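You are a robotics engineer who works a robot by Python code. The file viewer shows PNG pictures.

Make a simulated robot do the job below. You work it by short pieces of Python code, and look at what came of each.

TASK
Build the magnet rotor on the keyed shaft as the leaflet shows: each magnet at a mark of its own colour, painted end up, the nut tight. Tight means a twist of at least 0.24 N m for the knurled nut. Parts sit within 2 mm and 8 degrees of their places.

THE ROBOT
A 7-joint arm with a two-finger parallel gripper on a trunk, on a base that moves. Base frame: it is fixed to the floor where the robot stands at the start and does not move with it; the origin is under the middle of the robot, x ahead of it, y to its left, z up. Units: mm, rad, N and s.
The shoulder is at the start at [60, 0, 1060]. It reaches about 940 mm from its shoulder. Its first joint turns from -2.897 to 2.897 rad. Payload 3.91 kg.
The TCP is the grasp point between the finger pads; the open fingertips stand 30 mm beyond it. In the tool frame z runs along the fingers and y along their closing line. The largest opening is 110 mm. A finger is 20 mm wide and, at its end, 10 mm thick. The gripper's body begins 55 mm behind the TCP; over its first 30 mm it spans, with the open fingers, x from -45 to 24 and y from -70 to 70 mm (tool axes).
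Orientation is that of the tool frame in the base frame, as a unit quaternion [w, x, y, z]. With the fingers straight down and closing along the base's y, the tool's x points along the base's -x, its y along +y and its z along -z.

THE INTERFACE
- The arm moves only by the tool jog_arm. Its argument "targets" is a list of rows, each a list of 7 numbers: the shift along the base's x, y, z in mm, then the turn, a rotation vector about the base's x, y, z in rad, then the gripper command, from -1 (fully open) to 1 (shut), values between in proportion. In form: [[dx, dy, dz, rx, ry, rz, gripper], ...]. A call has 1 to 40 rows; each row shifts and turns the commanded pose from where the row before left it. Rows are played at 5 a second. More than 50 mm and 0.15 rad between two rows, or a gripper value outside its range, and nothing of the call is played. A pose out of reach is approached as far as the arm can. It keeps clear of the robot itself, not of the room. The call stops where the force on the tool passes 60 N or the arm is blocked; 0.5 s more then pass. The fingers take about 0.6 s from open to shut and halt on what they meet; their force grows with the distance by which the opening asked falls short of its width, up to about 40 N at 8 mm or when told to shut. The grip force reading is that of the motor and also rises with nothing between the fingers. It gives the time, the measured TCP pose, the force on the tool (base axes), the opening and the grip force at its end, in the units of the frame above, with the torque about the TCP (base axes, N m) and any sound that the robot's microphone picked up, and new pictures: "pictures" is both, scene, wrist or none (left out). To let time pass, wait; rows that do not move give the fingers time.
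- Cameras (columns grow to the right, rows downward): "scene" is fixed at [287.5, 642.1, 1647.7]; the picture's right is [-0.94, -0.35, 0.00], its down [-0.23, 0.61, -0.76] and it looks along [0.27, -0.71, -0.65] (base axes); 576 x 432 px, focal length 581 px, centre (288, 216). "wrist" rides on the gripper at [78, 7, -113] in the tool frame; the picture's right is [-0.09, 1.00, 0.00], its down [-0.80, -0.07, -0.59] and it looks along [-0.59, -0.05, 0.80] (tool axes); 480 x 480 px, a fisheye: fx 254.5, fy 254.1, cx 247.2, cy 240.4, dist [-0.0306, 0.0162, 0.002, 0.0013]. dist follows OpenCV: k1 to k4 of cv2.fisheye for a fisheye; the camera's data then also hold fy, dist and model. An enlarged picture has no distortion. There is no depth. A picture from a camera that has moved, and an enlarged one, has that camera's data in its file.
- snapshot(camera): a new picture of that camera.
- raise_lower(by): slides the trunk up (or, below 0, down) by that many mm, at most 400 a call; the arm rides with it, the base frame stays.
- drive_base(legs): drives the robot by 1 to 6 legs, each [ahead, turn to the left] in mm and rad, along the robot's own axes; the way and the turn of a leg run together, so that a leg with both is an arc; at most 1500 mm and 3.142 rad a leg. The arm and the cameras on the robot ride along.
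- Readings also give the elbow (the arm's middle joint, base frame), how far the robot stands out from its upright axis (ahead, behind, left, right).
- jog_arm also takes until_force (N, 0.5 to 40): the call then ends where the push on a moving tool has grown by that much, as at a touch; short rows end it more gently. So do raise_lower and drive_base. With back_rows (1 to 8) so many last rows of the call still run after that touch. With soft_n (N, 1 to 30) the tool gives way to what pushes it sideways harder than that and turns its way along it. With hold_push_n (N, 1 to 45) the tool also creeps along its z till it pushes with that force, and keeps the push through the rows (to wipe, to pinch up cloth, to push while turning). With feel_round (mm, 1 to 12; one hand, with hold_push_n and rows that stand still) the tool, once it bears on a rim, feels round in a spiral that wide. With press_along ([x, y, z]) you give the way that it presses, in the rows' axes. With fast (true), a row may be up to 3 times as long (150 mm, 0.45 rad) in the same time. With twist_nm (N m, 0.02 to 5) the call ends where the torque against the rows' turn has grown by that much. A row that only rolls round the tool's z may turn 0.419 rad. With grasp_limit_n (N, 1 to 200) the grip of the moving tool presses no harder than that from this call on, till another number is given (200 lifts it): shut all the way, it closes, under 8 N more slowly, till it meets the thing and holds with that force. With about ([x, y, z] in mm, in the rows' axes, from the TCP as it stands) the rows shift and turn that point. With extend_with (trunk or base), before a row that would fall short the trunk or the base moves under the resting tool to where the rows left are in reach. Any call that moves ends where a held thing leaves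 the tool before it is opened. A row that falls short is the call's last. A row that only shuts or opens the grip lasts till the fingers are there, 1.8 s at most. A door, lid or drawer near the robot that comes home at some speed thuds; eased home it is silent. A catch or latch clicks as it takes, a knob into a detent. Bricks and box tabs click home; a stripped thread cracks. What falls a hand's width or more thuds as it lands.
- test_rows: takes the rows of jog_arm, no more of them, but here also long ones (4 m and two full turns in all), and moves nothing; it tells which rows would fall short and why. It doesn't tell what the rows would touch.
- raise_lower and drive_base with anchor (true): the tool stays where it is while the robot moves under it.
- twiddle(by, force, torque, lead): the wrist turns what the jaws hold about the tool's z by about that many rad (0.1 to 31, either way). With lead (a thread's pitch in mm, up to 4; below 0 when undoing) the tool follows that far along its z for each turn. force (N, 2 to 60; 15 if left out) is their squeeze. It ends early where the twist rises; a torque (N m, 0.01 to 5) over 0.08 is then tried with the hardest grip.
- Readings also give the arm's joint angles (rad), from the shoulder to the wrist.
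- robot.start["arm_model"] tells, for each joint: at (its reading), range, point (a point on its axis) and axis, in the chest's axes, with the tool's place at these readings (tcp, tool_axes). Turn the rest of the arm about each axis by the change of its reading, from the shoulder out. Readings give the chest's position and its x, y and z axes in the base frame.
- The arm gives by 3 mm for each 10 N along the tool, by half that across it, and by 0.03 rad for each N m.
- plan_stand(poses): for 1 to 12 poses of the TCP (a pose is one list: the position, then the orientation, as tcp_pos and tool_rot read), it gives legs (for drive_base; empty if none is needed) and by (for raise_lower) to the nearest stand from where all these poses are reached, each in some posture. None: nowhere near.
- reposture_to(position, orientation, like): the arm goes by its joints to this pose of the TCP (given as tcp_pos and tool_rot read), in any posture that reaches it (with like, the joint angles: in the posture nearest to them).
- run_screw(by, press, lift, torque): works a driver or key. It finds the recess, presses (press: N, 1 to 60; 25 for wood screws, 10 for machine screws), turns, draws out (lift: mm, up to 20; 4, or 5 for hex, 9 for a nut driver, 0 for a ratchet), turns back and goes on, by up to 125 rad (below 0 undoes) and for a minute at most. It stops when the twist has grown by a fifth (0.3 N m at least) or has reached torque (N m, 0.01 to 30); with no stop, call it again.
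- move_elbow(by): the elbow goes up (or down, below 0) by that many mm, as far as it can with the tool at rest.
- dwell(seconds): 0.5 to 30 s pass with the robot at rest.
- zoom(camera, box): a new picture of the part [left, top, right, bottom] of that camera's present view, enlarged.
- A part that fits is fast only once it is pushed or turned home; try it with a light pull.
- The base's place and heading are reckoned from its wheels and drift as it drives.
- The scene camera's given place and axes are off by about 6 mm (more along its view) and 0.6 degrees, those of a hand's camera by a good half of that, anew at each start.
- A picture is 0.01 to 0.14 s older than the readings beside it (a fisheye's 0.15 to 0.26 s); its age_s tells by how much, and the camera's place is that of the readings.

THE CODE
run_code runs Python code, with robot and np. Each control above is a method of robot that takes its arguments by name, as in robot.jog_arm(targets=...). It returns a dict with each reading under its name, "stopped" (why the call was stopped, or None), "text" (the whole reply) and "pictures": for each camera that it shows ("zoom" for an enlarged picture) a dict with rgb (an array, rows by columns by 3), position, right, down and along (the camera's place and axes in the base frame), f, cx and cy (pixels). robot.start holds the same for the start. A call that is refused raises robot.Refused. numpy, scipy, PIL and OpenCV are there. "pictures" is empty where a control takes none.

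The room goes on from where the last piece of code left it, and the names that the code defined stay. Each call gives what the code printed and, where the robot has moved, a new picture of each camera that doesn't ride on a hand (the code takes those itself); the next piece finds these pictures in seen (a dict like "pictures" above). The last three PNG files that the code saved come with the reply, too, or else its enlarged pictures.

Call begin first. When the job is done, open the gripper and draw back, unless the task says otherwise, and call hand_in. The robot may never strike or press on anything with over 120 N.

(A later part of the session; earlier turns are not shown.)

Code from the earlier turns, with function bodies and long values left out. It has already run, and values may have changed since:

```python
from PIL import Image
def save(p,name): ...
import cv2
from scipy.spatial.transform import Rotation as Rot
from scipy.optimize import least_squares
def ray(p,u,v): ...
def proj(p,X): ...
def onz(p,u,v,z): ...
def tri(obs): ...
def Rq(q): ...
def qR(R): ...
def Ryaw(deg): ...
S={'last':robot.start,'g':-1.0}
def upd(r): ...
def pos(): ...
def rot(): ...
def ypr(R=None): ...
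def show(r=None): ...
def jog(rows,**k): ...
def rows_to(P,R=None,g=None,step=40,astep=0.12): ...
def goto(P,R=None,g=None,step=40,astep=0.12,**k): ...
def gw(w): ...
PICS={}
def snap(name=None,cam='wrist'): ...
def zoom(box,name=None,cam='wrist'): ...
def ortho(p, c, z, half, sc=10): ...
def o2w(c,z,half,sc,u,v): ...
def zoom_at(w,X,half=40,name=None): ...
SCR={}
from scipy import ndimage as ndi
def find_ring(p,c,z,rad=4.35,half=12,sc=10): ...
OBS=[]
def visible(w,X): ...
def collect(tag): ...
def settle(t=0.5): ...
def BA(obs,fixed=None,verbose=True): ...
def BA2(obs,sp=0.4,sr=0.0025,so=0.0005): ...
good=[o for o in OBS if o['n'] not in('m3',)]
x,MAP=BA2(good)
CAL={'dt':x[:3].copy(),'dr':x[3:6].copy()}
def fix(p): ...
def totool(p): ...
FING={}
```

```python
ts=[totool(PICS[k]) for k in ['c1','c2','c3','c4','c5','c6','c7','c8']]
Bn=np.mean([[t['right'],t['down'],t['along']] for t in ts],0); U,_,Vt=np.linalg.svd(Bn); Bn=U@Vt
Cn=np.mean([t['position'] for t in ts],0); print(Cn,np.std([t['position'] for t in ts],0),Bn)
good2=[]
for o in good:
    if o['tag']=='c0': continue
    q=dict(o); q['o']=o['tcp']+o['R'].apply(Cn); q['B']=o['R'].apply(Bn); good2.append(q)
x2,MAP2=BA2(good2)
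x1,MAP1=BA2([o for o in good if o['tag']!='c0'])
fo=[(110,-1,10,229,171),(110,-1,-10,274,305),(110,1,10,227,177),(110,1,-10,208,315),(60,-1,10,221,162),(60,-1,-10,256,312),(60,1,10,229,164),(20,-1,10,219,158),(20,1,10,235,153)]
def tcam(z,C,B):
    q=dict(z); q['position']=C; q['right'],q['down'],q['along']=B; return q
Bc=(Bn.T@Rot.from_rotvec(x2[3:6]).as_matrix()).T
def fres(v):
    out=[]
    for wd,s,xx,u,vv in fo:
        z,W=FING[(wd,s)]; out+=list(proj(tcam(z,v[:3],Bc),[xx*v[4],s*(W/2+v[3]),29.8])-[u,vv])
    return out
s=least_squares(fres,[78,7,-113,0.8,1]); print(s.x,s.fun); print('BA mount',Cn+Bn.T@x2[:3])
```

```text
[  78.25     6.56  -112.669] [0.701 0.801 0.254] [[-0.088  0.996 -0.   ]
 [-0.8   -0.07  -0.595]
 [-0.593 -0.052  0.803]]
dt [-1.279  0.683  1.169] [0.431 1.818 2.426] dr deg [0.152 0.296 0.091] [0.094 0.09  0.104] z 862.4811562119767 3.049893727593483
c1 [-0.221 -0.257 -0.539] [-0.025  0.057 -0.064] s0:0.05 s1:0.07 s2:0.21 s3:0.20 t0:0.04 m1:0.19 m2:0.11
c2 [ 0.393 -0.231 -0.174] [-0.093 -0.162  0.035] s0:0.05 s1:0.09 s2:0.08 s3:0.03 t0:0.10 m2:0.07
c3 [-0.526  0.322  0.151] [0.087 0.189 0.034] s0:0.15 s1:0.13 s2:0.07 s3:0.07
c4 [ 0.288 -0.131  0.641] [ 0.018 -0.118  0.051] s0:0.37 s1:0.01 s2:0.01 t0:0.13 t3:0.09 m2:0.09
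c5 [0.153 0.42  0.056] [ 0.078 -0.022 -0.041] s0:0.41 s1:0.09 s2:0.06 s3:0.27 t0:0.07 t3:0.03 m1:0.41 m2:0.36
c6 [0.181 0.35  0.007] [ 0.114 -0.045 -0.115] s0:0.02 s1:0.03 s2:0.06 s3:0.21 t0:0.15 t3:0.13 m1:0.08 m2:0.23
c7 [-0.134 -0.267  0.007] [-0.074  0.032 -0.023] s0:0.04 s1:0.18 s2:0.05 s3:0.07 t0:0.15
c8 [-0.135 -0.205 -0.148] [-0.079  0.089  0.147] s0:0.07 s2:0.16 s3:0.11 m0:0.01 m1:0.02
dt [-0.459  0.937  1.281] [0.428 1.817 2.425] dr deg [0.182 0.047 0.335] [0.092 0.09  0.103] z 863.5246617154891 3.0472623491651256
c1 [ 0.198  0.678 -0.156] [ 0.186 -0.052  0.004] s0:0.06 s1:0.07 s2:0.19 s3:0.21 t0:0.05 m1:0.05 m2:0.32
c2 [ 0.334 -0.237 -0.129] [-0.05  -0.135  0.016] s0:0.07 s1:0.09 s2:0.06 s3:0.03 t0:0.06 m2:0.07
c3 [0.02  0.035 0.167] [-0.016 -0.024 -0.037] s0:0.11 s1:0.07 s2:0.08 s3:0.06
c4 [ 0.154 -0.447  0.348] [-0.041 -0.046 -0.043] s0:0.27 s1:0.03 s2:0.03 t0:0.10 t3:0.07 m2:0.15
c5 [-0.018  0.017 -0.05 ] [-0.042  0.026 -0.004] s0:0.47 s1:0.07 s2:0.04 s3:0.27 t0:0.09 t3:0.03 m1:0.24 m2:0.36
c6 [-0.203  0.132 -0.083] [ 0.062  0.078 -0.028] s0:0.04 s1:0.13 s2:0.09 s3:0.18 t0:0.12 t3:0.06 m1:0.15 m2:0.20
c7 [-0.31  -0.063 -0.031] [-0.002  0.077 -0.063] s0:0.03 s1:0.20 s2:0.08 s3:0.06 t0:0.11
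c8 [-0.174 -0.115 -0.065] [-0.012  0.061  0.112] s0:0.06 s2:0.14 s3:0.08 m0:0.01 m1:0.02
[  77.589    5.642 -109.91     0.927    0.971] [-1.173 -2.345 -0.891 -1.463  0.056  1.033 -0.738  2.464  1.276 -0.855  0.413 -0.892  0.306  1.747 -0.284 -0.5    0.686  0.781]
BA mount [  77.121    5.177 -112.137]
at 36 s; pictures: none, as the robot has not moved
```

```python
CM=np.array([77.45,5.6,-110.0]); BM=Bc.copy()
def wcam(p,T=None,R=None):
    T=p['tcp'] if T is None else T; R=p['R'] if R is None else R
    q=dict(p); q['position']=T+R.apply(CM); q['right'],q['down'],q['along']=R.apply(BM); q['tcp']=T;q['R']=R; return q
def tcm(p): return tcam(p,CM,BM)
def sample(p,X):
    uv=proj(p,X).astype(np.float32); im=np.asarray(p['rgb']).astype(np.float32)
    out=cv2.remap(im,uv[...,0],uv[...,1],cv2.INTER_CUBIC,borderMode=cv2.BORDER_REPLICATE)
    ok=(uv[...,0]>1)&(uv[...,0]<im.shape[1]-2)&(uv[...,1]>1)&(uv[...,1]<im.shape[0]-2)
    return out,ok
def edge_pts(p,c,z,rad,tol,angs,sig=0.12):
    rs=np.arange(rad-tol,rad+tol,0.04)
    X=np.stack([c[0]+np.cos(angs)[:,None]*rs,c[1]+np.sin(angs)[:,None]*rs,np.full((len(angs),len(rs)),float(z))],-1)
    im,ok=sample(p,X); g=np.linalg.norm(ndi.gaussian_filter1d(im,sig/0.04,axis=1,order=1,mode='nearest'),axis=2)/0.04
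    j=g.argmax(1); m=ok.all(1)&(j>1)&(j<len(rs)-2)
    return X[np.arange(len(angs)),j][m],g.max(1)[m]
def fit_circle(p,c,z,rad,tol=0.8,angs=None,fixr=False,it=2,minG=12):
    angs=np.radians(np.arange(0,360,4)) if angs is None else np.radians(angs)
    c=np.array(c[:2],float)
    for k in range(it):
        P,g=edge_pts(p,c,z,rad,tol if k==0 else min(tol,0.6),angs); P=P[g>minG]
        if len(P)<8: return np.r_[c,z],rad,0,P
        s=least_squares(lambda v:np.hypot(P[:,0]-v[0],P[:,1]-v[1])-(rad if fixr else v[2]),[c[0],c[1],rad],loss='cauchy',f_scale=0.12)
        c=s.x[:2]; rad=rad if fixr else s.x[2]
    return np.r_[c,z],rad,float((abs(s.fun)<0.2).sum()/len(angs)),P
# refit the map with the fixed mount
def BA3(obs,sp=0.5,sr=0.002,so=0.0005):
    names=sorted({o['n'] for o in obs}); tags=list(dict.fromkeys(o['tag'] for o in obs)); N=len(names);M=len(tags)
    x0=np.concatenate([[861.]]+[SCR[n][:2] for n in names]+[np.zeros(6*M)])
    ni=np.array([names.index(o['n']) for o in obs]); ti=np.array([tags.index(o['tag']) for o in obs])
    O=np.array([o['R'].apply(CM) for o in obs]);D=np.array([o['R'].apply(BM.T@o['dc']) for o in obs]);T=np.array([o['tcp'] for o in obs])
    def res(x,raw=False):
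        X=np.c_[x[1:1+2*N].reshape(-1,2),np.full(N,x[0])][ni]; V=x[1+2*N:].reshape(-1,6); v=V[ti]
        Rv=Rot.from_rotvec(v[:,3:]); oo=T+Rv.apply(O)+v[:,:3]; d=Rv.apply(D)
        e=X-oo; L=np.linalg.norm(e,axis=1); e=e/L[:,None]-d
        if raw: return e*L[:,None]
        e=e/so; nn=np.linalg.norm(e,axis=1,keepdims=True); e=e/(1+nn**2/4)**0.25
        return np.concatenate([e.ravel(),(V[:,:3]/sp).ravel(),(V[:,3:]/sr).ravel()])
    s=least_squares(res,x0,x_scale='jac'); x=s.x; r=res(x,True)
    for j,t in enumerate(tags):
        v=x[1+2*N+6*j:][:6]; print(t,v[:3],np.degrees(v[3:]),' '.join(f"{obs[i]['n']}:{np.linalg.norm(r[i]):.2f}" for i in np.where(ti==j)[0]))
    return {n:np.array([x[1+2*i],x[2+2*i],x[0]]) for i,n in enumerate(names)}
MAP=BA3([o for o in good if o['tag']!='c0'])
ex=(MAP['s2']-MAP['s1']+MAP['s3']-MAP['s0']); ex/=np.linalg.norm(ex); ey=np.cross([0,0,1],ex); TY=np.degrees(np.arctan2(ex[1],ex[0])); print(TY)
MAP['t1']=MAP['t0']+ey*242; MAP['t2']=MAP['t3']+ey*242; MAP['m3']=MAP['m0']+MAP['m2']-MAP['m1']
for n in MAP: print(n,MAP[n])
def screws(w,names=None,half=5):
    out=[]; wc=wcam(w)
    for n,X in MAP.items():
        if names and n not in names: continue
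        u,v=proj(wc,X)
        if not(15<u<465 and 15<v<275 and np.hypot(u-247,v-240)<225): continue
        z=wcam(zoom_at(wc,X,half=30))
        Y,sc,im=find_ring(z,X,X[2],rad=4.3,half=half+6)
        Y,rr,q,P=fit_circle(z,Y,X[2],4.3,0.6,fixr=True)
        d=Y-z['position']; d/=np.linalg.norm(d)
        out.append(dict(n=n,dc=np.array([z['right'],z['down'],z['along']])@d,tcp=w['tcp'],R=w['R'],q=q,Y=Y))
    return out
w=snap('x'); o=screws(w)
for a in o: print(a['n'],a['Y']-MAP[a['n']],round(a['q'],2))
z=zoom_at(wcam(w),[488,-115,930],half=55); save(z,'a.png')
```

```text
c1 [-0.263 -0.426 -0.596] [-0.029  0.027 -0.06 ] s0:0.06 s1:0.07 s2:0.20 s3:0.19 t0:0.06 m1:0.17 m2:0.13
c2 [ 0.792 -0.273 -0.166] [-0.069 -0.139  0.04 ] s0:0.05 s1:0.08 s2:0.08 s3:0.03 t0:0.12 m2:0.05
c3 [-0.491  0.705  0.186] [0.088 0.073 0.027] s0:0.14 s1:0.11 s2:0.04 s3:0.09
c4 [ 0.205 -0.232  0.753] [ 0.026 -0.033  0.051] s0:0.30 s1:0.02 s2:0.01 t0:0.10 t3:0.08 m2:0.12
c5 [-0.163  0.666  0.06 ] [ 0.064  0.048 -0.036] s0:0.45 s1:0.08 s2:0.05 s3:0.26 t0:0.08 t3:0.03 m1:0.29 m2:0.39
c6 [ 0.251  0.39  -0.002] [ 0.068 -0.037 -0.116] s0:0.03 s1:0.05 s2:0.08 s3:0.20 t0:0.17 t3:0.11 m1:0.12 m2:0.20
c7 [-0.085 -0.32   0.04 ] [-0.055  0.014 -0.015] s0:0.04 s1:0.18 s2:0.07 s3:0.08 t0:0.14
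c8 [-0.246 -0.51  -0.276] [-0.082  0.063  0.13 ] s0:0.06 s2:0.19 s3:0.11 m0:0.01 m1:0.04
-19.90951039696814
m0 [ 342.225 -398.63   860.055]
m1 [ 400.771 -237.033  860.055]
m2 [ 496.758 -271.261  860.055]
s0 [ 432.468 -149.389  860.055]
s1 [467.382 -53.39  860.055]
s2 [544.707 -81.41  860.055]
s3 [ 509.799 -177.382  860.055]
t0 [485.831  12.445 860.055]
t3 [610.309 -32.671 860.055]
t1 [568.241 239.981 860.055]
t2 [692.718 194.865 860.055]
m3 [ 438.211 -432.858  860.055]
m0 [ 0.559 -0.801  0.   ] 0.8
m1 [ 0.613 -0.324  0.   ] 0.67
m2 [ 0.796 -0.647  0.   ] 0.78
s0 [ 0.442 -0.257  0.   ] 0.9
s1 [ 0.292 -0.229  0.   ] 0.86
s2 [ 0.243 -0.107  0.   ] 0.83
s3 [ 0.483 -0.277  0.   ] 0.81
t0 [ 0.233 -0.403  0.   ] 0.87
t3 [ 0.159 -0.119  0.   ] 0.7
t2 [0.922 1.297 0.   ] 0.16
m3 [ 0.768 -1.442  0.   ] 0.69
at 36 s; pictures: a.png
```

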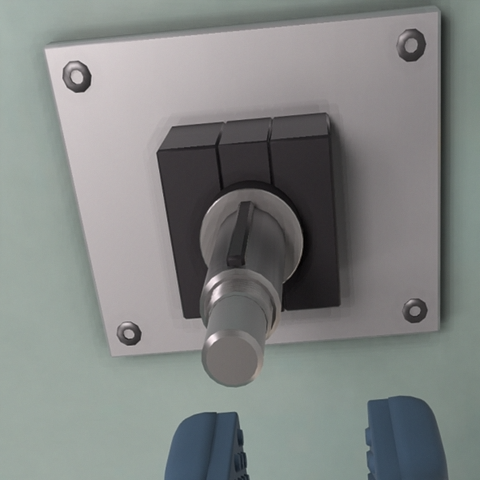

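```python
def locate(w,obs=None,minq=0.5,sp=0.6,sr=0.002,so=0.0005,names=None,verbose=True):
    obs=screws(w,names) if obs is None else obs
    obs=[o for o in obs if o['q']>minq]
    T0,Rr=w['tcp'],w['R']
    if not obs: print('no screws'); return T0,Rr
    X=np.array([MAP[o['n']] for o in obs]); D=np.array([BM.T@o['dc'] for o in obs])
    def res(v,raw=False):
        R=Rot.from_rotvec(v[3:])*Rr; e=X-(T0+v[:3]+R.apply(CM)); L=np.linalg.norm(e,axis=1); e=e/L[:,None]-R.apply(D)
        if raw: return np.linalg.norm(e,axis=1)*L
        e=e/so; nn=np.linalg.norm(e,axis=1,keepdims=True); e=e/(1+nn**2/4)**0.35
        return np.concatenate([e.ravel(),v[:3]/sp,v[3:]/sr])
    s=least_squares(res,np.zeros(6),x_scale=[1,1,1,.003,.003,.003]); v=s.x
    T=T0+v[:3]; R=Rot.from_rotvec(v[3:])*Rr
    if verbose: print('loc',T,ypr(R),'corr',v[:3],np.degrees(v[3:]),' '.join(f"{o['n']}:{e:.2f}" for o,e in zip(obs,res(v,True))))
    return T,R
ALL=[o_ for o_ in good if o_['tag']!='c0']
for a in o:
    if a['q']>0.5: a['tag']='x'; ALL.append(a)
sc=snap('sc',cam='scene')
SO=[]
ims=[]
for n,X in MAP.items():
    u,v=proj(sc,X); z=zoom([u-48,min(v,396)-36,u+48,min(v,396)+36],cam='scene')
    Y,s_,im=find_ring(z,X,X[2],rad=4.3,half=26); Y,rr,q,P=fit_circle(z,Y,X[2],4.3,0.6,fixr=True,minG=5)
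    print(n,Y-X,round(s_,2),round(q,2)); ims.append(ortho(z,Y,X[2],10,10))
    d=Y-z['position']; SO.append(dict(n=n,d=d/np.linalg.norm(d),q=q))
Image.fromarray(np.vstack([np.hstack(ims[i:i+4]) for i in (0,4,8)])).save('a.png')
```

```text
m0 [-2.781 13.08   0.   ] 0.94 0.49
m1 [-1.659 10.926  0.   ] 0.84 0.68
m2 [-2.353  9.788  0.   ] 0.89 0.64
s0 [-1.361  9.579  0.   ] 0.82 0.74
s1 [-0.847  8.418  0.   ] 0.82 0.7
s2 [-1.511  7.838  0.   ] 0.8 0.69
s3 [ 5.23  17.137  0.   ] 0.37 0.31
t0 [-0.366  7.652  0.   ] 0.89 0.8
t3 [-1.406  6.824  0.   ] 0.78 0.68
t1 [1.441 5.712 0.   ] 1.15 0.87
t2 [0.537 4.904 0.   ] 0.96 0.77
m3 [-3.536 11.471  0.   ] 0.58 0.58
at 36 s; pictures: a.png
```

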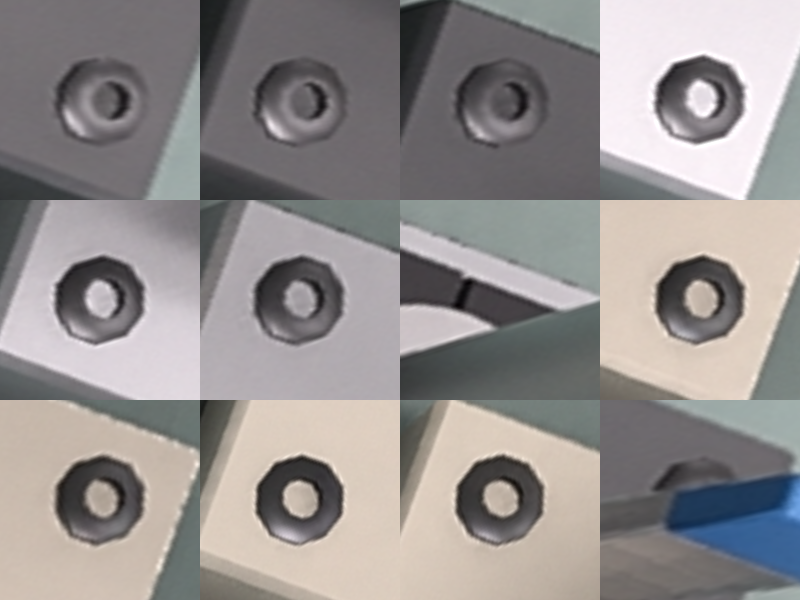

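```python
VIEW={}
def survey(tag,targets,half=40):
    w=snap(tag); o=screws(w)
    for a in o:
        a['tag']=tag
        if a['q']>0.5: ALL.append(a)
    T,R=locate(w,o); wc=wcam(w,T,R); V={'w':w,'obs':o}
    for n,X in targets.items():
        h=half if len(X)==3 else X[3]
        V[n]=zoom_at(wc,X[:3],half=h)
    V['T'],V['R']=T,R; VIEW[tag]=V; return V
def vc(tag,n): V=VIEW[tag]; return wcam(V[n],V['T'],V['R'])
TG={'big':[538,37,878,50],'small':[561,117,878,40],'nut':[612,90,870,30],'core':[642,152,905,60],'shaft':[488.6,-115.4,940,60]}
jog([[0,0,0,0,0,0,-1]]*2)
goto([560,50,1070],Ryaw(-20)); goto([585,60,1000],Ryaw(-20)); settle(); show()
V=survey('v1',TG)
Image.fromarray(np.vstack([np.hstack([V['big']['rgb'],V['small']['rgb']]),np.hstack([V['nut']['rgb'],V['core']['rgb']])])).save('a.png')
Image.fromarray(np.hstack([V['w']['rgb'],V['shaft']['rgb']])).save('b.png')
```

```text
t 39.5 pos [ 585.6   57.6 1000.8] rpy [  0.246  -0.072 -20.282] F [0.2, -0.4, 0.3] T [-0.02, -0.01, -0.02] w 109.7 gf 0.0 stop None q [-0.106, 0.511, 0.002, 1.663, 0.005, 0.965, 0.459]
loc [ 584.955   58.321 1000.476] [  0.202   0.003 -20.292] corr [-0.645  0.721 -0.324] [-0.015  0.086 -0.01 ] m2:0.10 s1:0.11 s2:0.14 s3:0.07 t0:0.10 t3:0.12 t1:0.07
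at 40 s; pictures: scene, a.png, b.png
```

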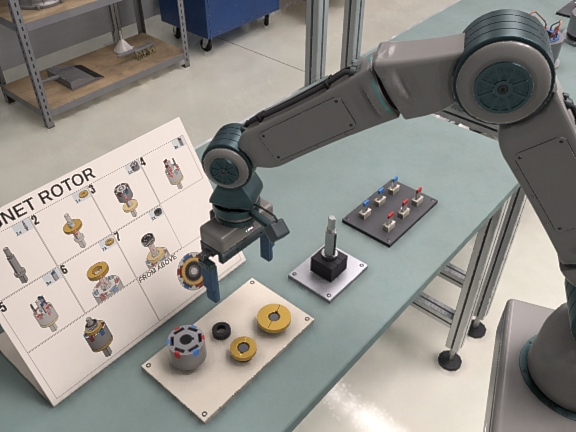

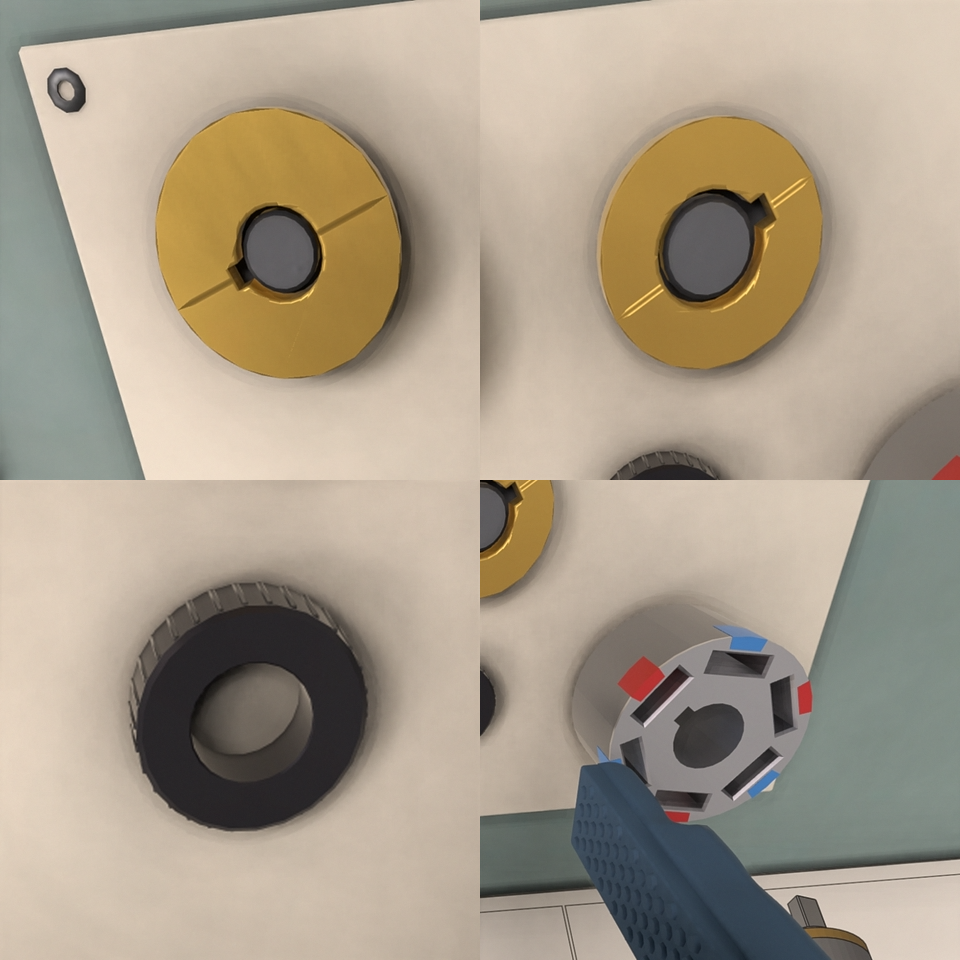

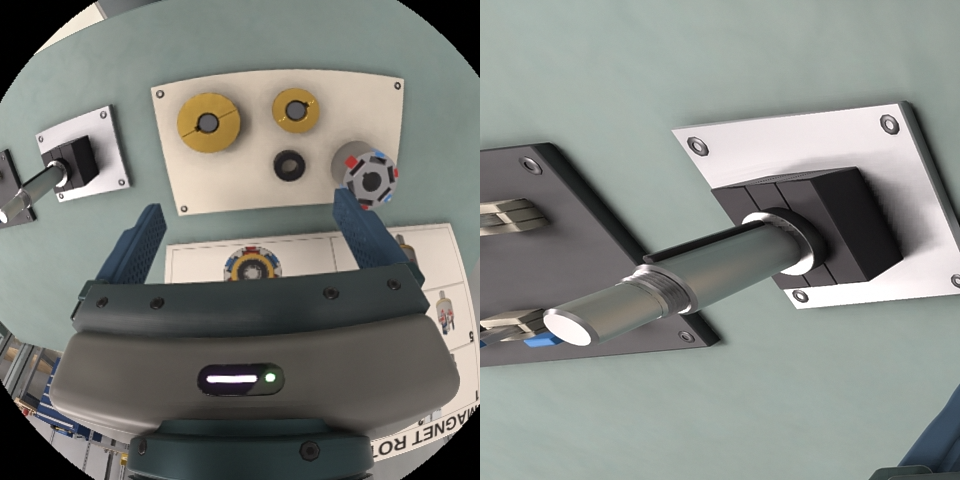

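```python
goto([655,140,1010],Ryaw(-20)); settle(); show()
V=survey('v2',TG)
Image.fromarray(np.vstack([np.hstack([V['big']['rgb'],V['small']['rgb']]),np.hstack([V['nut']['rgb'],V['core']['rgb']])])).save('a.png')
goto([560,20,1050],Ryaw(-20)); goto([545,-135,1050],Ryaw(-20)); settle(); show()
V=survey('v3',{'shaft':[488.6,-115.4,950,45],'shaft2':[488.6,-115.4,960,25]})
Image.fromarray(np.hstack([V['shaft']['rgb'],V['shaft2']['rgb']])).save('b.png')
mc=(MAP['m0']+MAP['m2'])/2
MT={}
for i,a in enumerate((-1,1)):
    for j,b in enumerate((1,0,-1)):
        MT['rb'[i]+str(j)]=list(mc+ex*a*28+ey*b*44+[0,0,25])+[32]
goto([450,-345,1050],Ryaw(-20)); goto([455,-348,980],Ryaw(-20)); settle(); show()
V=survey('v4',MT)
Image.fromarray(np.vstack([np.hstack([V[c+str(j)]['rgb'] for j in (2,1,0)]) for c in 'rb'])).save('c.png')
```

```text
t 41.1 pos [ 654.   140.2 1008.6] rpy [ -0.206  -0.152 -19.923] F [0.4, -0.3, 0.3] T [-0.04, 0.01, 0.0] w 109.7 gf 0.1 stop None q [-0.229, 0.71, 0.01, 1.285, -0.012, 1.147, 0.586]
loc [ 654.006  141.052 1008.844] [ -0.183  -0.069 -19.776] corr [0.006 0.852 0.244] [0.05  0.071 0.147] s2:0.09 t3:0.24 t1:0.13 t2:0.10
t 44.2 pos [ 542.8 -132.9 1050.9] rpy [ -0.226  -0.04  -20.282] F [-0.7, 0.0, 0.5] T [0.04, 0.0, 0.01] w 109.7 gf 0.1 stop None q [0.199, 0.389, -0.089, 1.703, 0.033, 1.051, 0.058]
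loc [ 542.902 -133.912 1051.347] [ -0.224   0.003 -20.373] corr [ 0.102 -1.012  0.447] [ 0.017  0.04  -0.092] m1:0.26 m2:0.25 s0:0.12 s1:0.02 s2:0.16 s3:0.09 t0:0.08 t3:0.06 m3:0.16
t 47.1 pos [ 453.5 -346.5  978.5] rpy [  0.193  -0.431 -20.149] F [0.6, 0.0, -0.4] T [0.04, -0.02, -0.01] w 109.7 gf 0.1 stop None q [0.6, 0.536, -0.168, 1.702, 0.115, 0.909, -0.461]
loc [ 455.184 -347.182  978.217] [  0.191  -0.538 -20.235] corr [ 1.684 -0.682 -0.283] [-0.039 -0.1   -0.086] m0:0.12 m1:0.09 m2:0.28 s3:0.27 m3:0.32
at 47 s; pictures: scene, a.png, b.png, c.png
```

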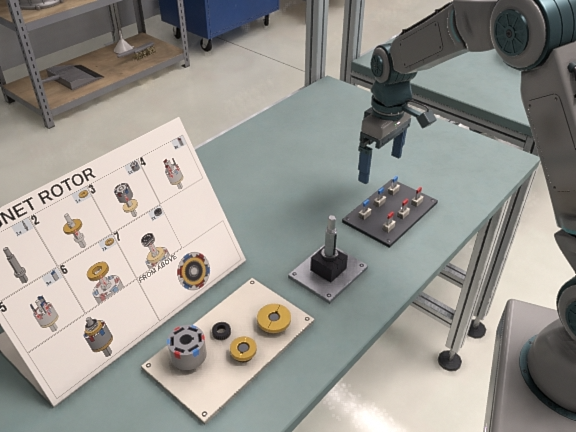

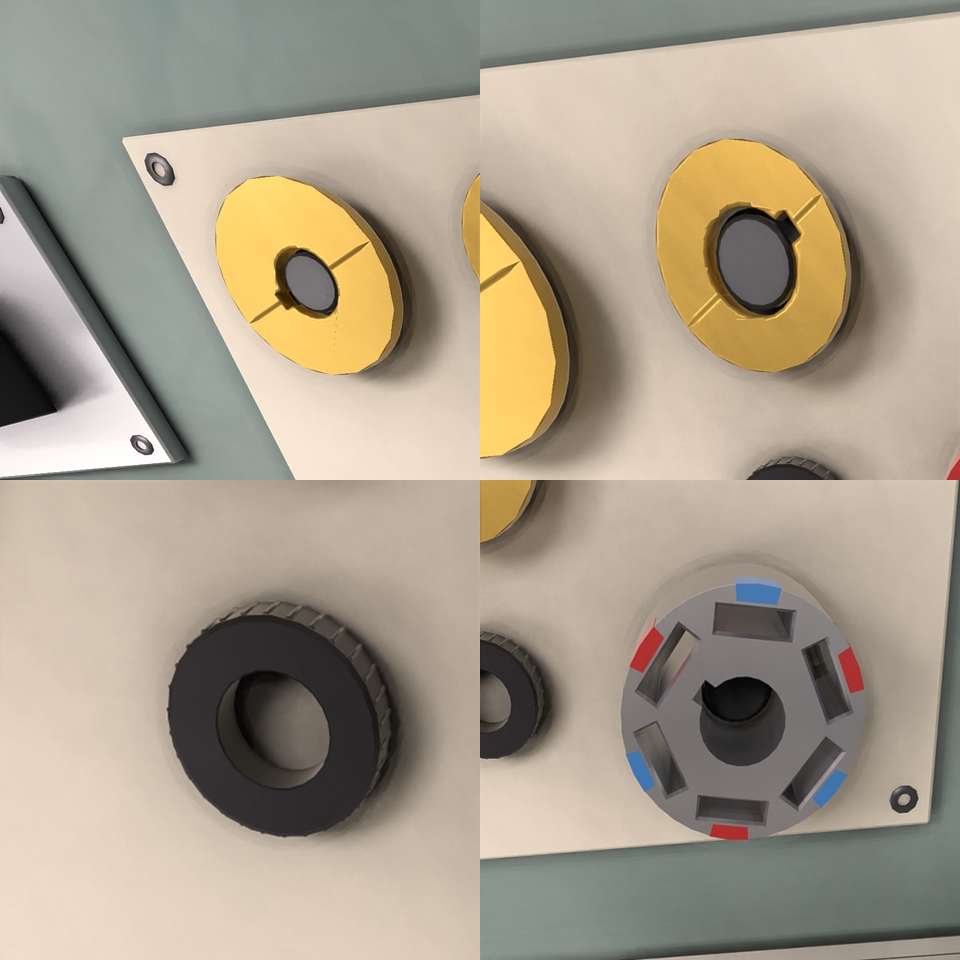

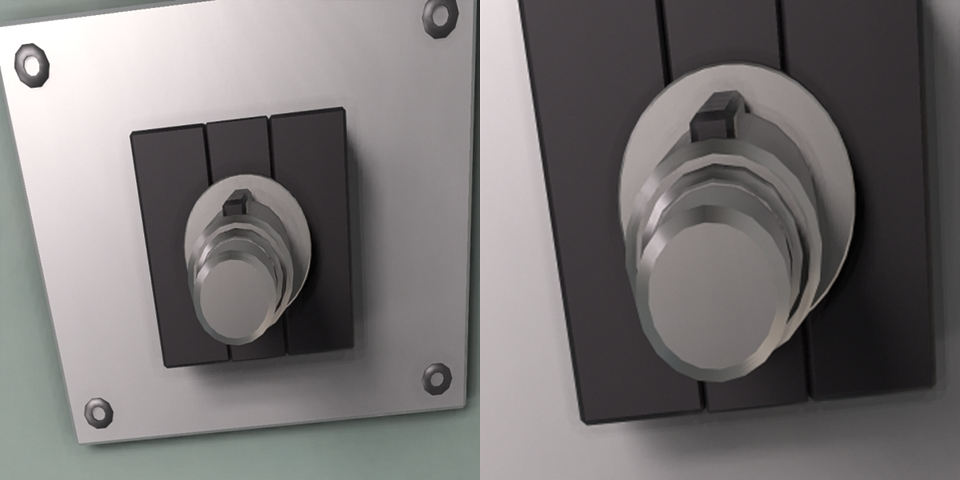

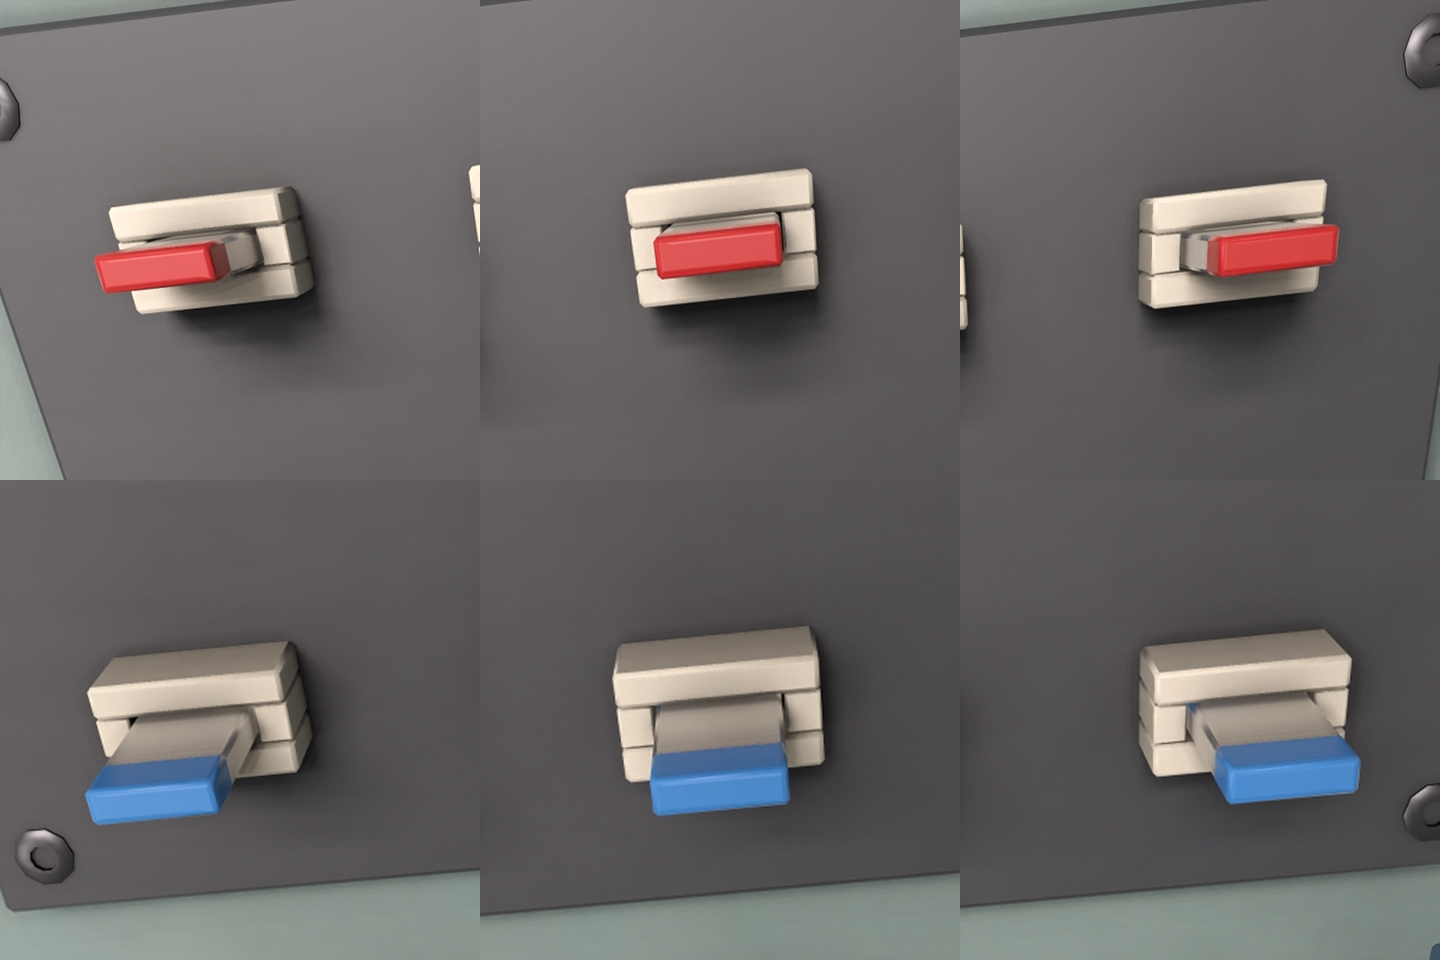

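```python
for n in MAP: SCR[n]=MAP[n]
MAP=BA3(ALL,sp=0.7,sr=0.0015)
for n in MAP: print(n,MAP[n])
for tag,V in VIEW.items(): V['T'],V['R']=locate(V['w'],V['obs'])
so=[a for a in SO if a['q']>0.45 and a['n']!='m3']
def sres(v,raw=False):
    e=np.array([MAP[a['n']] for a in so])-(sc['position']+v[:3]); L=np.linalg.norm(e,axis=1); e=e/L[:,None]-Rot.from_rotvec(v[3:]).apply([a['d'] for a in so])
    if raw: return np.linalg.norm(e,axis=1)*L
    return np.r_[e.ravel()/0.00015,v[:3]/8,v[3:]/0.01]
s=least_squares(sres,np.zeros(6),x_scale=[1,1,1,.001,.001,.001]); SCV=s.x; print(SCV,sres(SCV,True))
def scam(p):
    q=dict(p); q['position']=p['position']+SCV[:3]
    for k in('right','down','along'): q[k]=Rot.from_rotvec(SCV[3:]).apply(p[k])
    return q
def szoom(X,half=48):
    u,v=proj(scam(sc),X); h=half*0.75; v=min(v,432-h); return scam(zoom([u-half,v-h,u+half,v+h],cam='scene'))
print('shaft top',tri([(vc('v1','shaft'),88,327),(vc('v3','shaft2'),238,293)]))
print('big peg',tri([(vc('v1','big'),281,250),(vc('v2','big'),311,281)]))
print('small peg',tri([(vc('v1','small'),228,246),(vc('v2','small'),275,260)]))
print('nut top',tri([(vc('v1','nut'),252,242),(vc('v2','nut'),273,243)]))
print('core top',tri([(vc('v1','core'),229,255),(vc('v2','core'),263,241)]))
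SZ={'shaft':szoom([488.6,-115.4,935],60),'wash':szoom([550,75,875],48),'core':szoom([630,130,885],48),'mag':szoom([420,-335,880],48)}
Image.fromarray(np.vstack([np.hstack([SZ['shaft']['rgb'],SZ['wash']['rgb']]),np.hstack([SZ['core']['rgb'],SZ['mag']['rgb']])])).save('a.png')
```

```text
c1 [-0.34  -0.513 -0.72 ] [-0.023  0.006 -0.055] s0:0.05 s1:0.05 s2:0.20 s3:0.21 t0:0.07 m1:0.19 m2:0.34
c2 [ 1.038 -0.241 -0.133] [-0.072 -0.053  0.039] s0:0.06 s1:0.07 s2:0.03 s3:0.07 t0:0.16 m2:0.12
c3 [-0.726  1.017  0.126] [0.033 0.031 0.02 ] s0:0.10 s1:0.10 s2:0.03 s3:0.07
c4 [ 0.221 -0.282  0.815] [0.001 0.003 0.053] s0:0.20 s1:0.01 s2:0.06 t0:0.07 t3:0.05 m2:0.14
c5 [-0.433  0.727 -0.066] [ 0.007  0.027 -0.032] s0:0.46 s1:0.08 s2:0.05 s3:0.24 t0:0.07 t3:0.01 m1:0.20 m2:0.25
c6 [ 0.316  0.504 -0.19 ] [ 0.026 -0.02  -0.111] s0:0.02 s1:0.04 s2:0.08 s3:0.20 t0:0.19 t3:0.10 m1:0.20 m2:0.35
c7 [-0.225 -0.702  0.052] [-0.039  0.013 -0.016] s0:0.06 s1:0.19 s2:0.07 s3:0.11 t0:0.16
c8 [-0.193 -0.269 -0.383] [-0.051  0.051  0.112] s0:0.06 s2:0.27 s3:0.11 m0:0.03 m1:0.06
x [-0.378 -0.132 -0.101] [ 0.086  0.005 -0.068] m0:0.05 m1:0.07 m2:0.08 s0:0.05 s1:0.04 s2:0.07 s3:0.03 t0:0.08 t3:0.03 m3:0.09
v1 [-0.819  0.428 -0.143] [-0.002  0.073 -0.023] m2:0.14 s1:0.10 s2:0.10 s3:0.10 t0:0.10 t3:0.09 t1:0.08
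v2 [-0.217  0.738  0.484] [0.014 0.032 0.104] s2:0.09 t3:0.11 t1:0.07 t2:0.00
v3 [-0.018 -0.885  0.437] [-0.021  0.039 -0.089] m1:0.15 m2:0.13 s0:0.09 s1:0.03 s2:0.12 s3:0.06 t0:0.07 t3:0.09 m3:0.11
v4 [ 1.775 -0.389 -0.178] [-0.029 -0.062 -0.122] m0:0.01 m1:0.05 m2:0.13 s3:0.15 m3:0.04
m0 [ 342.288 -398.017  860.475]
m1 [ 400.81  -236.736  860.475]
m2 [ 496.69  -271.186  860.475]
m3 [ 438.125 -432.747  860.475]
s0 [ 432.443 -149.296  860.475]
s1 [467.284 -53.46  860.475]
s2 [544.439 -81.426 860.475]
s3 [ 509.603 -177.245  860.475]
t0 [485.713  12.225 860.475]
t1 [568.19  239.658 860.475]
t2 [692.633 194.68  860.475]
t3 [609.921 -32.802 860.475]
loc [ 584.902   58.013 1000.629] [  0.209   0.039 -20.308] corr [-0.698  0.413 -0.171] [ 0.004  0.118 -0.026] m2:0.14 s1:0.08 s2:0.09 s3:0.11 t0:0.10 t3:0.06 t1:0.06
loc [ 653.845  140.879 1009.083] [ -0.195  -0.088 -19.813] corr [-0.155  0.679  0.483] [0.032 0.057 0.11 ] s2:0.09 t3:0.10 t1:0.05 t2:0.01
loc [ 542.833 -133.742 1051.303] [ -0.274  -0.002 -20.375] corr [ 0.033 -0.842  0.403] [-0.032  0.053 -0.093] m1:0.14 m2:0.13 s0:0.09 s1:0.02 s2:0.12 s3:0.06 t0:0.07 t3:0.07 m3:0.14
loc [ 455.151 -346.835  978.357] [  0.181  -0.558 -20.278] corr [ 1.651 -0.335 -0.143] [-0.055 -0.115 -0.129] m0:0.02 m1:0.05 m2:0.13 s3:0.14 m3:0.02
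[-3.08  -4.97   2.884 -0.002  0.003  0.007] [0.12  0.16  0.231 0.056 0.076 0.093 0.046 0.049 0.143 0.106]
shaft top (array([ 487.952, -114.895,  989.503]), array([0.217, 0.217]))
big peg (array([534.848,  43.584, 877.566]), array([0.008, 0.008]))
small peg (array([557.418, 120.282, 877.161]), array([0.01, 0.01]))
nut top (array([610.187,  94.166, 872.44 ]), array([0.305, 0.305]))
core top (array([636.044, 161.014, 912.291]), array([0.216, 0.216]))
at 47 s; pictures: a.png
```

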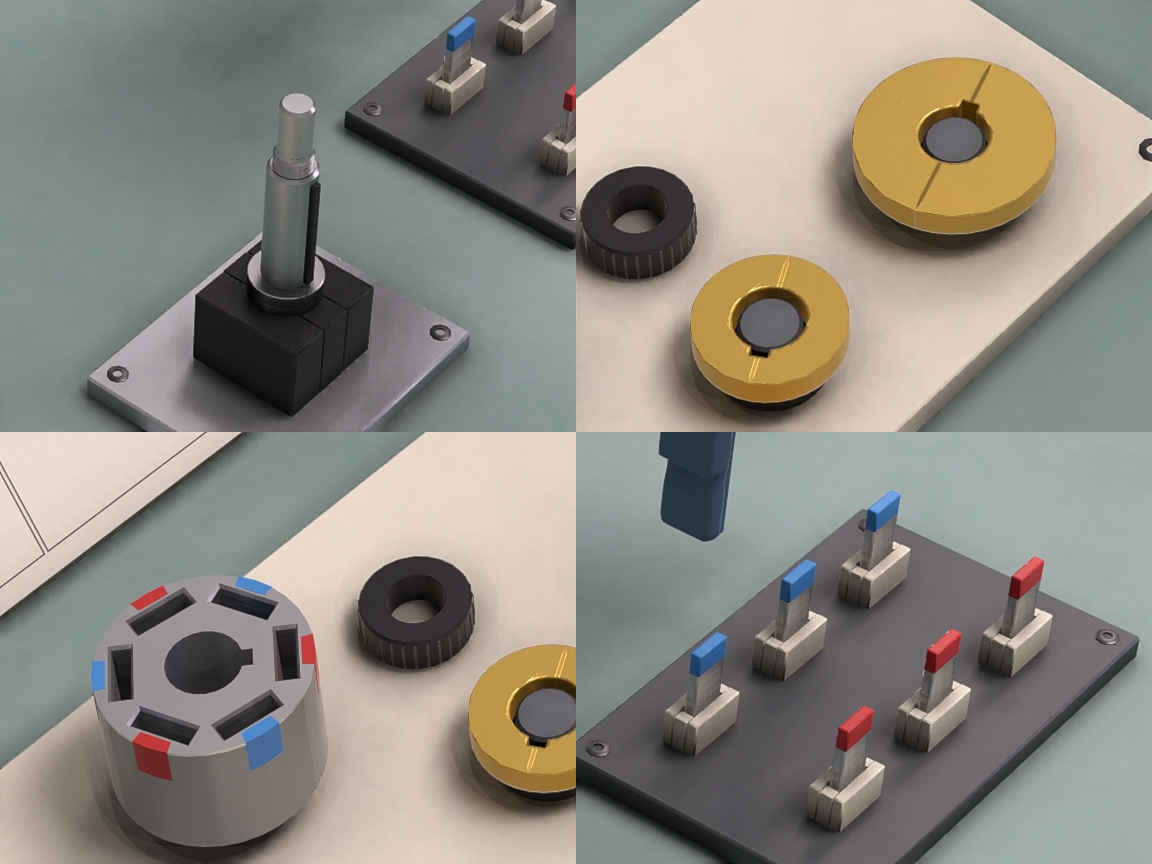

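```python
def multi_circle(ps,c,rad,tol=1.5,angs=None,minG=10):
    c=np.array(c,float)
    for it in range(3):
        rays=[]
        for k,p in enumerate(ps):
            C,r,q,P=fit_circle(p,c,c[2],rad,tol if it==0 else 0.6,angs=None if angs is None else angs[k],minG=minG)
            rays.append((p,*proj(p,C),r,q))
        X,e=tri([r[:3] for r in rays]); c=X; rad=np.mean([r[3] for r in rays])
    print(X,e,'r',np.array([r[3] for r in rays]),'q',np.array([r[4] for r in rays])); return X,rad
P_={}
P_['big']=multi_circle([vc('v1','big'),vc('v2','big'),SZ['wash']],[534.8,43.6,880],29.5)
P_['small']=multi_circle([vc('v1','small'),vc('v2','small'),SZ['wash']],[557.4,120.3,880],22)
P_['nut']=multi_circle([vc('v1','nut'),vc('v2','nut'),SZ['core']],[610.2,94.2,872],7.6,tol=1)
P_['core']=multi_circle([vc('v1','core'),vc('v2','core'),SZ['core']],[636,161,912],10.3,tol=1)
P_['top']=multi_circle([vc('v1','shaft'),vc('v3','shaft2'),SZ['shaft']],[488,-115,989.5],6,tol=0.8)
P_['collar']=multi_circle([vc('v1','shaft'),vc('v3','shaft2'),SZ['shaft']],[488.4,-115.3,898],15,tol=2)
def grid(im,half,sc,step=10):
    im=im.copy(); n=im.shape[0]; c=(n-1)/2
    for k in range(-int(half//step),int(half//step)+1):
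        u=int(round(c+k*step*sc)); 
        cv2.line(im,(u,0),(u,8),(0,255,0),1); cv2.line(im,(0,u),(8,u),(0,255,0),1)
    cv2.drawMarker(im,(int(round(c)),int(round(c))),(0,255,0),cv2.MARKER_CROSS,14,1); return im
a=[grid(ortho(vc('v1','big'),P_['big'][0],P_['big'][0][2],35,8),35,8),grid(ortho(vc('v1','small'),P_['small'][0],P_['small'][0][2],35,8),35,8),grid(ortho(vc('v2','core'),P_['core'][0],P_['core'][0][2],35,8),35,8),grid(ortho(vc('v2','nut'),P_['nut'][0],P_['nut'][0][2],35,8),35,8)]
Image.fromarray(np.vstack([np.hstack(a[:2]),np.hstack(a[2:])])).save('a.png')
def side(p,c,z0,z1,half,sc=8):
    # picture on the vertical plane through c that faces the camera
    d=np.array(c[:2])-p['position'][:2]; d/=np.linalg.norm(d); rt=np.array([d[1],-d[0]])
    a=np.arange(-half,half,1/sc); zz=np.arange(z1,z0,-1/sc)
    X=np.stack([c[0]+rt[0]*a[None,:]+0*zz[:,None],c[1]+rt[1]*a[None,:]+0*zz[:,None],zz[:,None]+0*a[None,:]],-1)
    im=np.clip(sample(p,X)[0],0,255).astype(np.uint8)
    for z in range(int(np.ceil(z0/10))*10,int(z1),10):
        v=int((z1-z)*sc); cv2.line(im,(0,v),(14,v),(0,255,0),1); cv2.putText(im,str(z),(16,v+4),0,0.4,(0,255,0),1)
    return im
SH=np.array([488.2,-115.2])
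Image.fromarray(np.hstack([side(vc('v1','shaft'),SH,880,1000,25),side(SZ['shaft'],SH,880,1000,25)])).save('b.png')
```

```text
[535.235  42.989 880.159] [0.124 0.126 0.076] r [28.843 28.795 28.837] q [0.822 0.778 0.856]
[557.818 119.941 880.163] [0.174 0.193 0.083] r [21.438 21.308 21.385] q [0.956 0.856 0.844]
[610.811  93.685 871.953] [0.144 0.186 0.05 ] r [8.396 8.506 8.528] q [0.922 0.811 0.767]
[636.401 160.695 912.149] [0.18  0.166 0.107] r [10.222 10.224 10.187] q [0.911 0.956 0.956]
[ 488.277 -114.78   990.54 ] [0.147 0.063 0.185] r [5.605 6.225 5.608] q [0.967 0.556 0.956]
[ 488.617 -115.844  894.933] [0.321 0.421 0.107] r [15.005 15.454 14.946] q [0.467 0.711 0.567]
at 47 s; pictures: a.png, b.png
```

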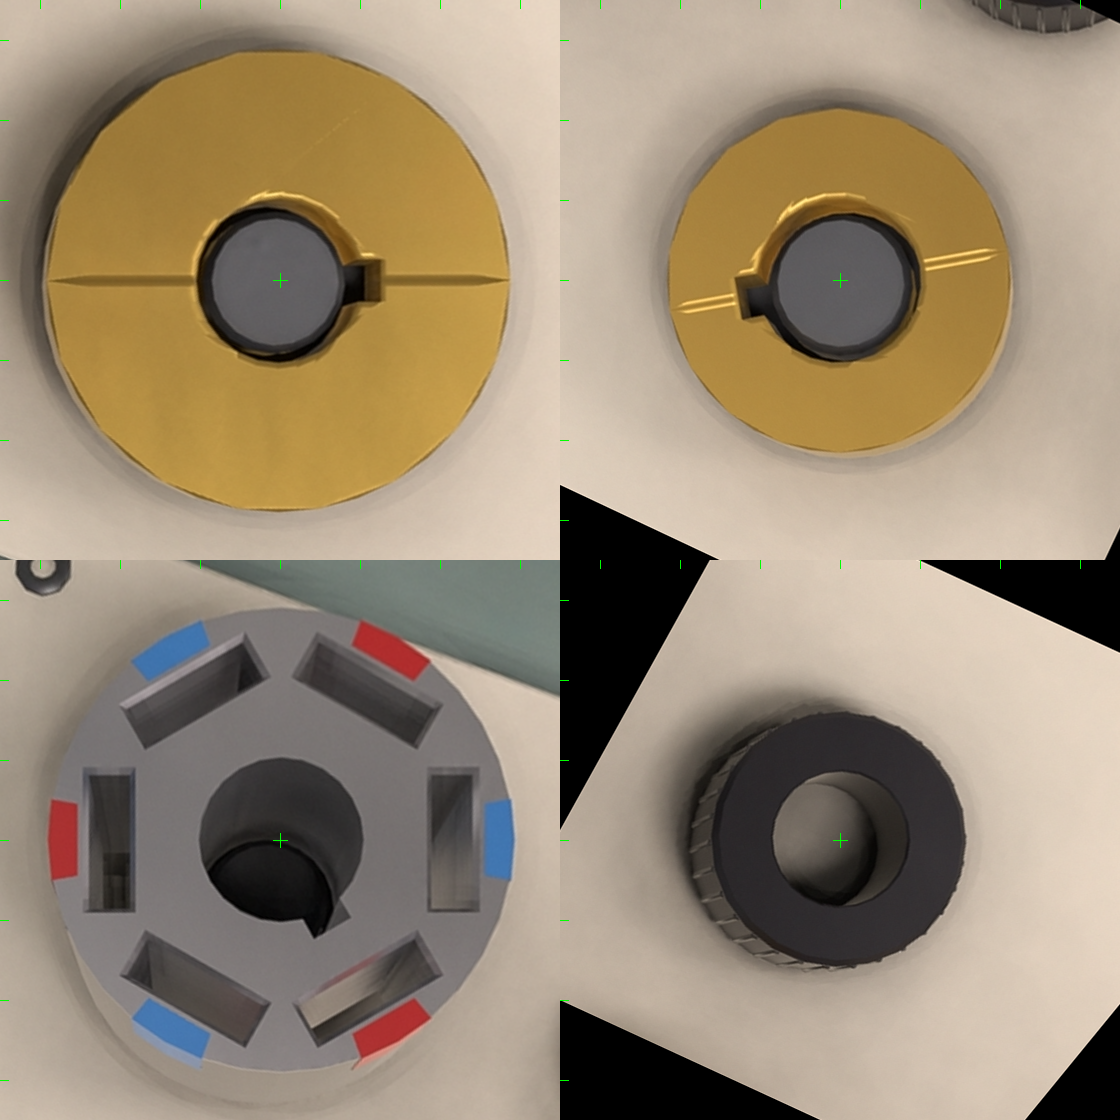

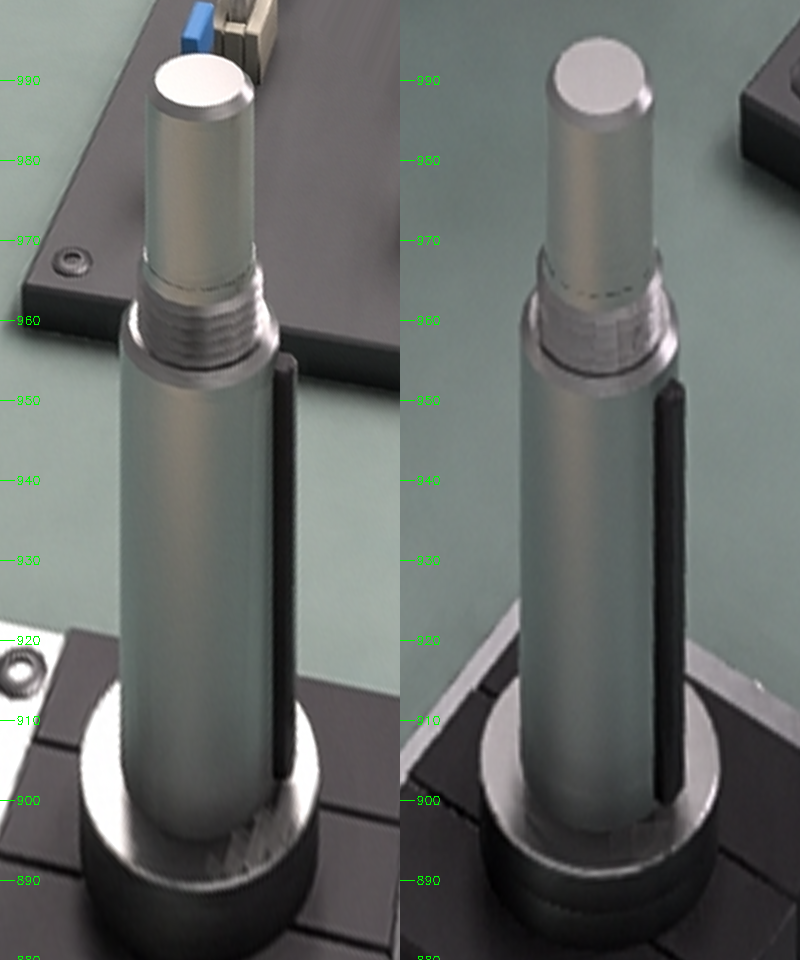

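```python
def cyl(p,c,r,z0,z1,span=50,sc=10):
    a0=np.arctan2(p['position'][1]-c[1],p['position'][0]-c[0]); a=a0+np.radians(np.linspace(-span,span,200)); zz=np.arange(z1,z0,-1/sc)
    X=np.stack([c[0]+r*np.cos(a)[None,:]+0*zz[:,None],c[1]+r*np.sin(a)[None,:]+0*zz[:,None],zz[:,None]+0*a[None,:]],-1)
    im=np.clip(sample(p,X)[0],0,255).astype(np.uint8)
    for z in range(int(np.ceil(z0/5))*5,int(z1),5):
        v=int(round((z1-z)*sc)); cv2.line(im,(0,v),(14,v),(0,255,0),1); cv2.putText(im,str(z),(16,v+4),0,0.4,(0,255,0),1)
    return im
a=[cyl(SZ['wash'],P_['big'][0],28.9,855,920),cyl(SZ['wash'],P_['small'][0],21.5,855,920),cyl(SZ['core'],P_['core'][0],29,855,920),cyl(SZ['core'],P_['nut'][0],16,855,920),cyl(SZ['shaft'],SH,15,855,920),cyl(vc('v1','shaft'),SH,15,855,920)]
Image.fromarray(np.hstack(a)).save('a.png')
multi_circle([vc('v1','shaft'),vc('v3','shaft2'),SZ['shaft']],[488.4,-115.3,904.5],14.7,tol=1)
Image.fromarray(np.hstack([grid(ortho(vc('v3','shaft2'),SH,z,20,12),20,12) for z in (904.5,956,990.5)])).save('b.png')
print(np.mean([MAP['s%d'%i] for i in range(4)],0))
```

```text
[ 488.372 -115.363  904.742] [0.068 0.079 0.062] r [14.915 14.902 15.01 ] q [0.556 0.656 0.689]
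[ 488.442 -115.357  860.475]
at 47 s; pictures: a.png, b.png
```

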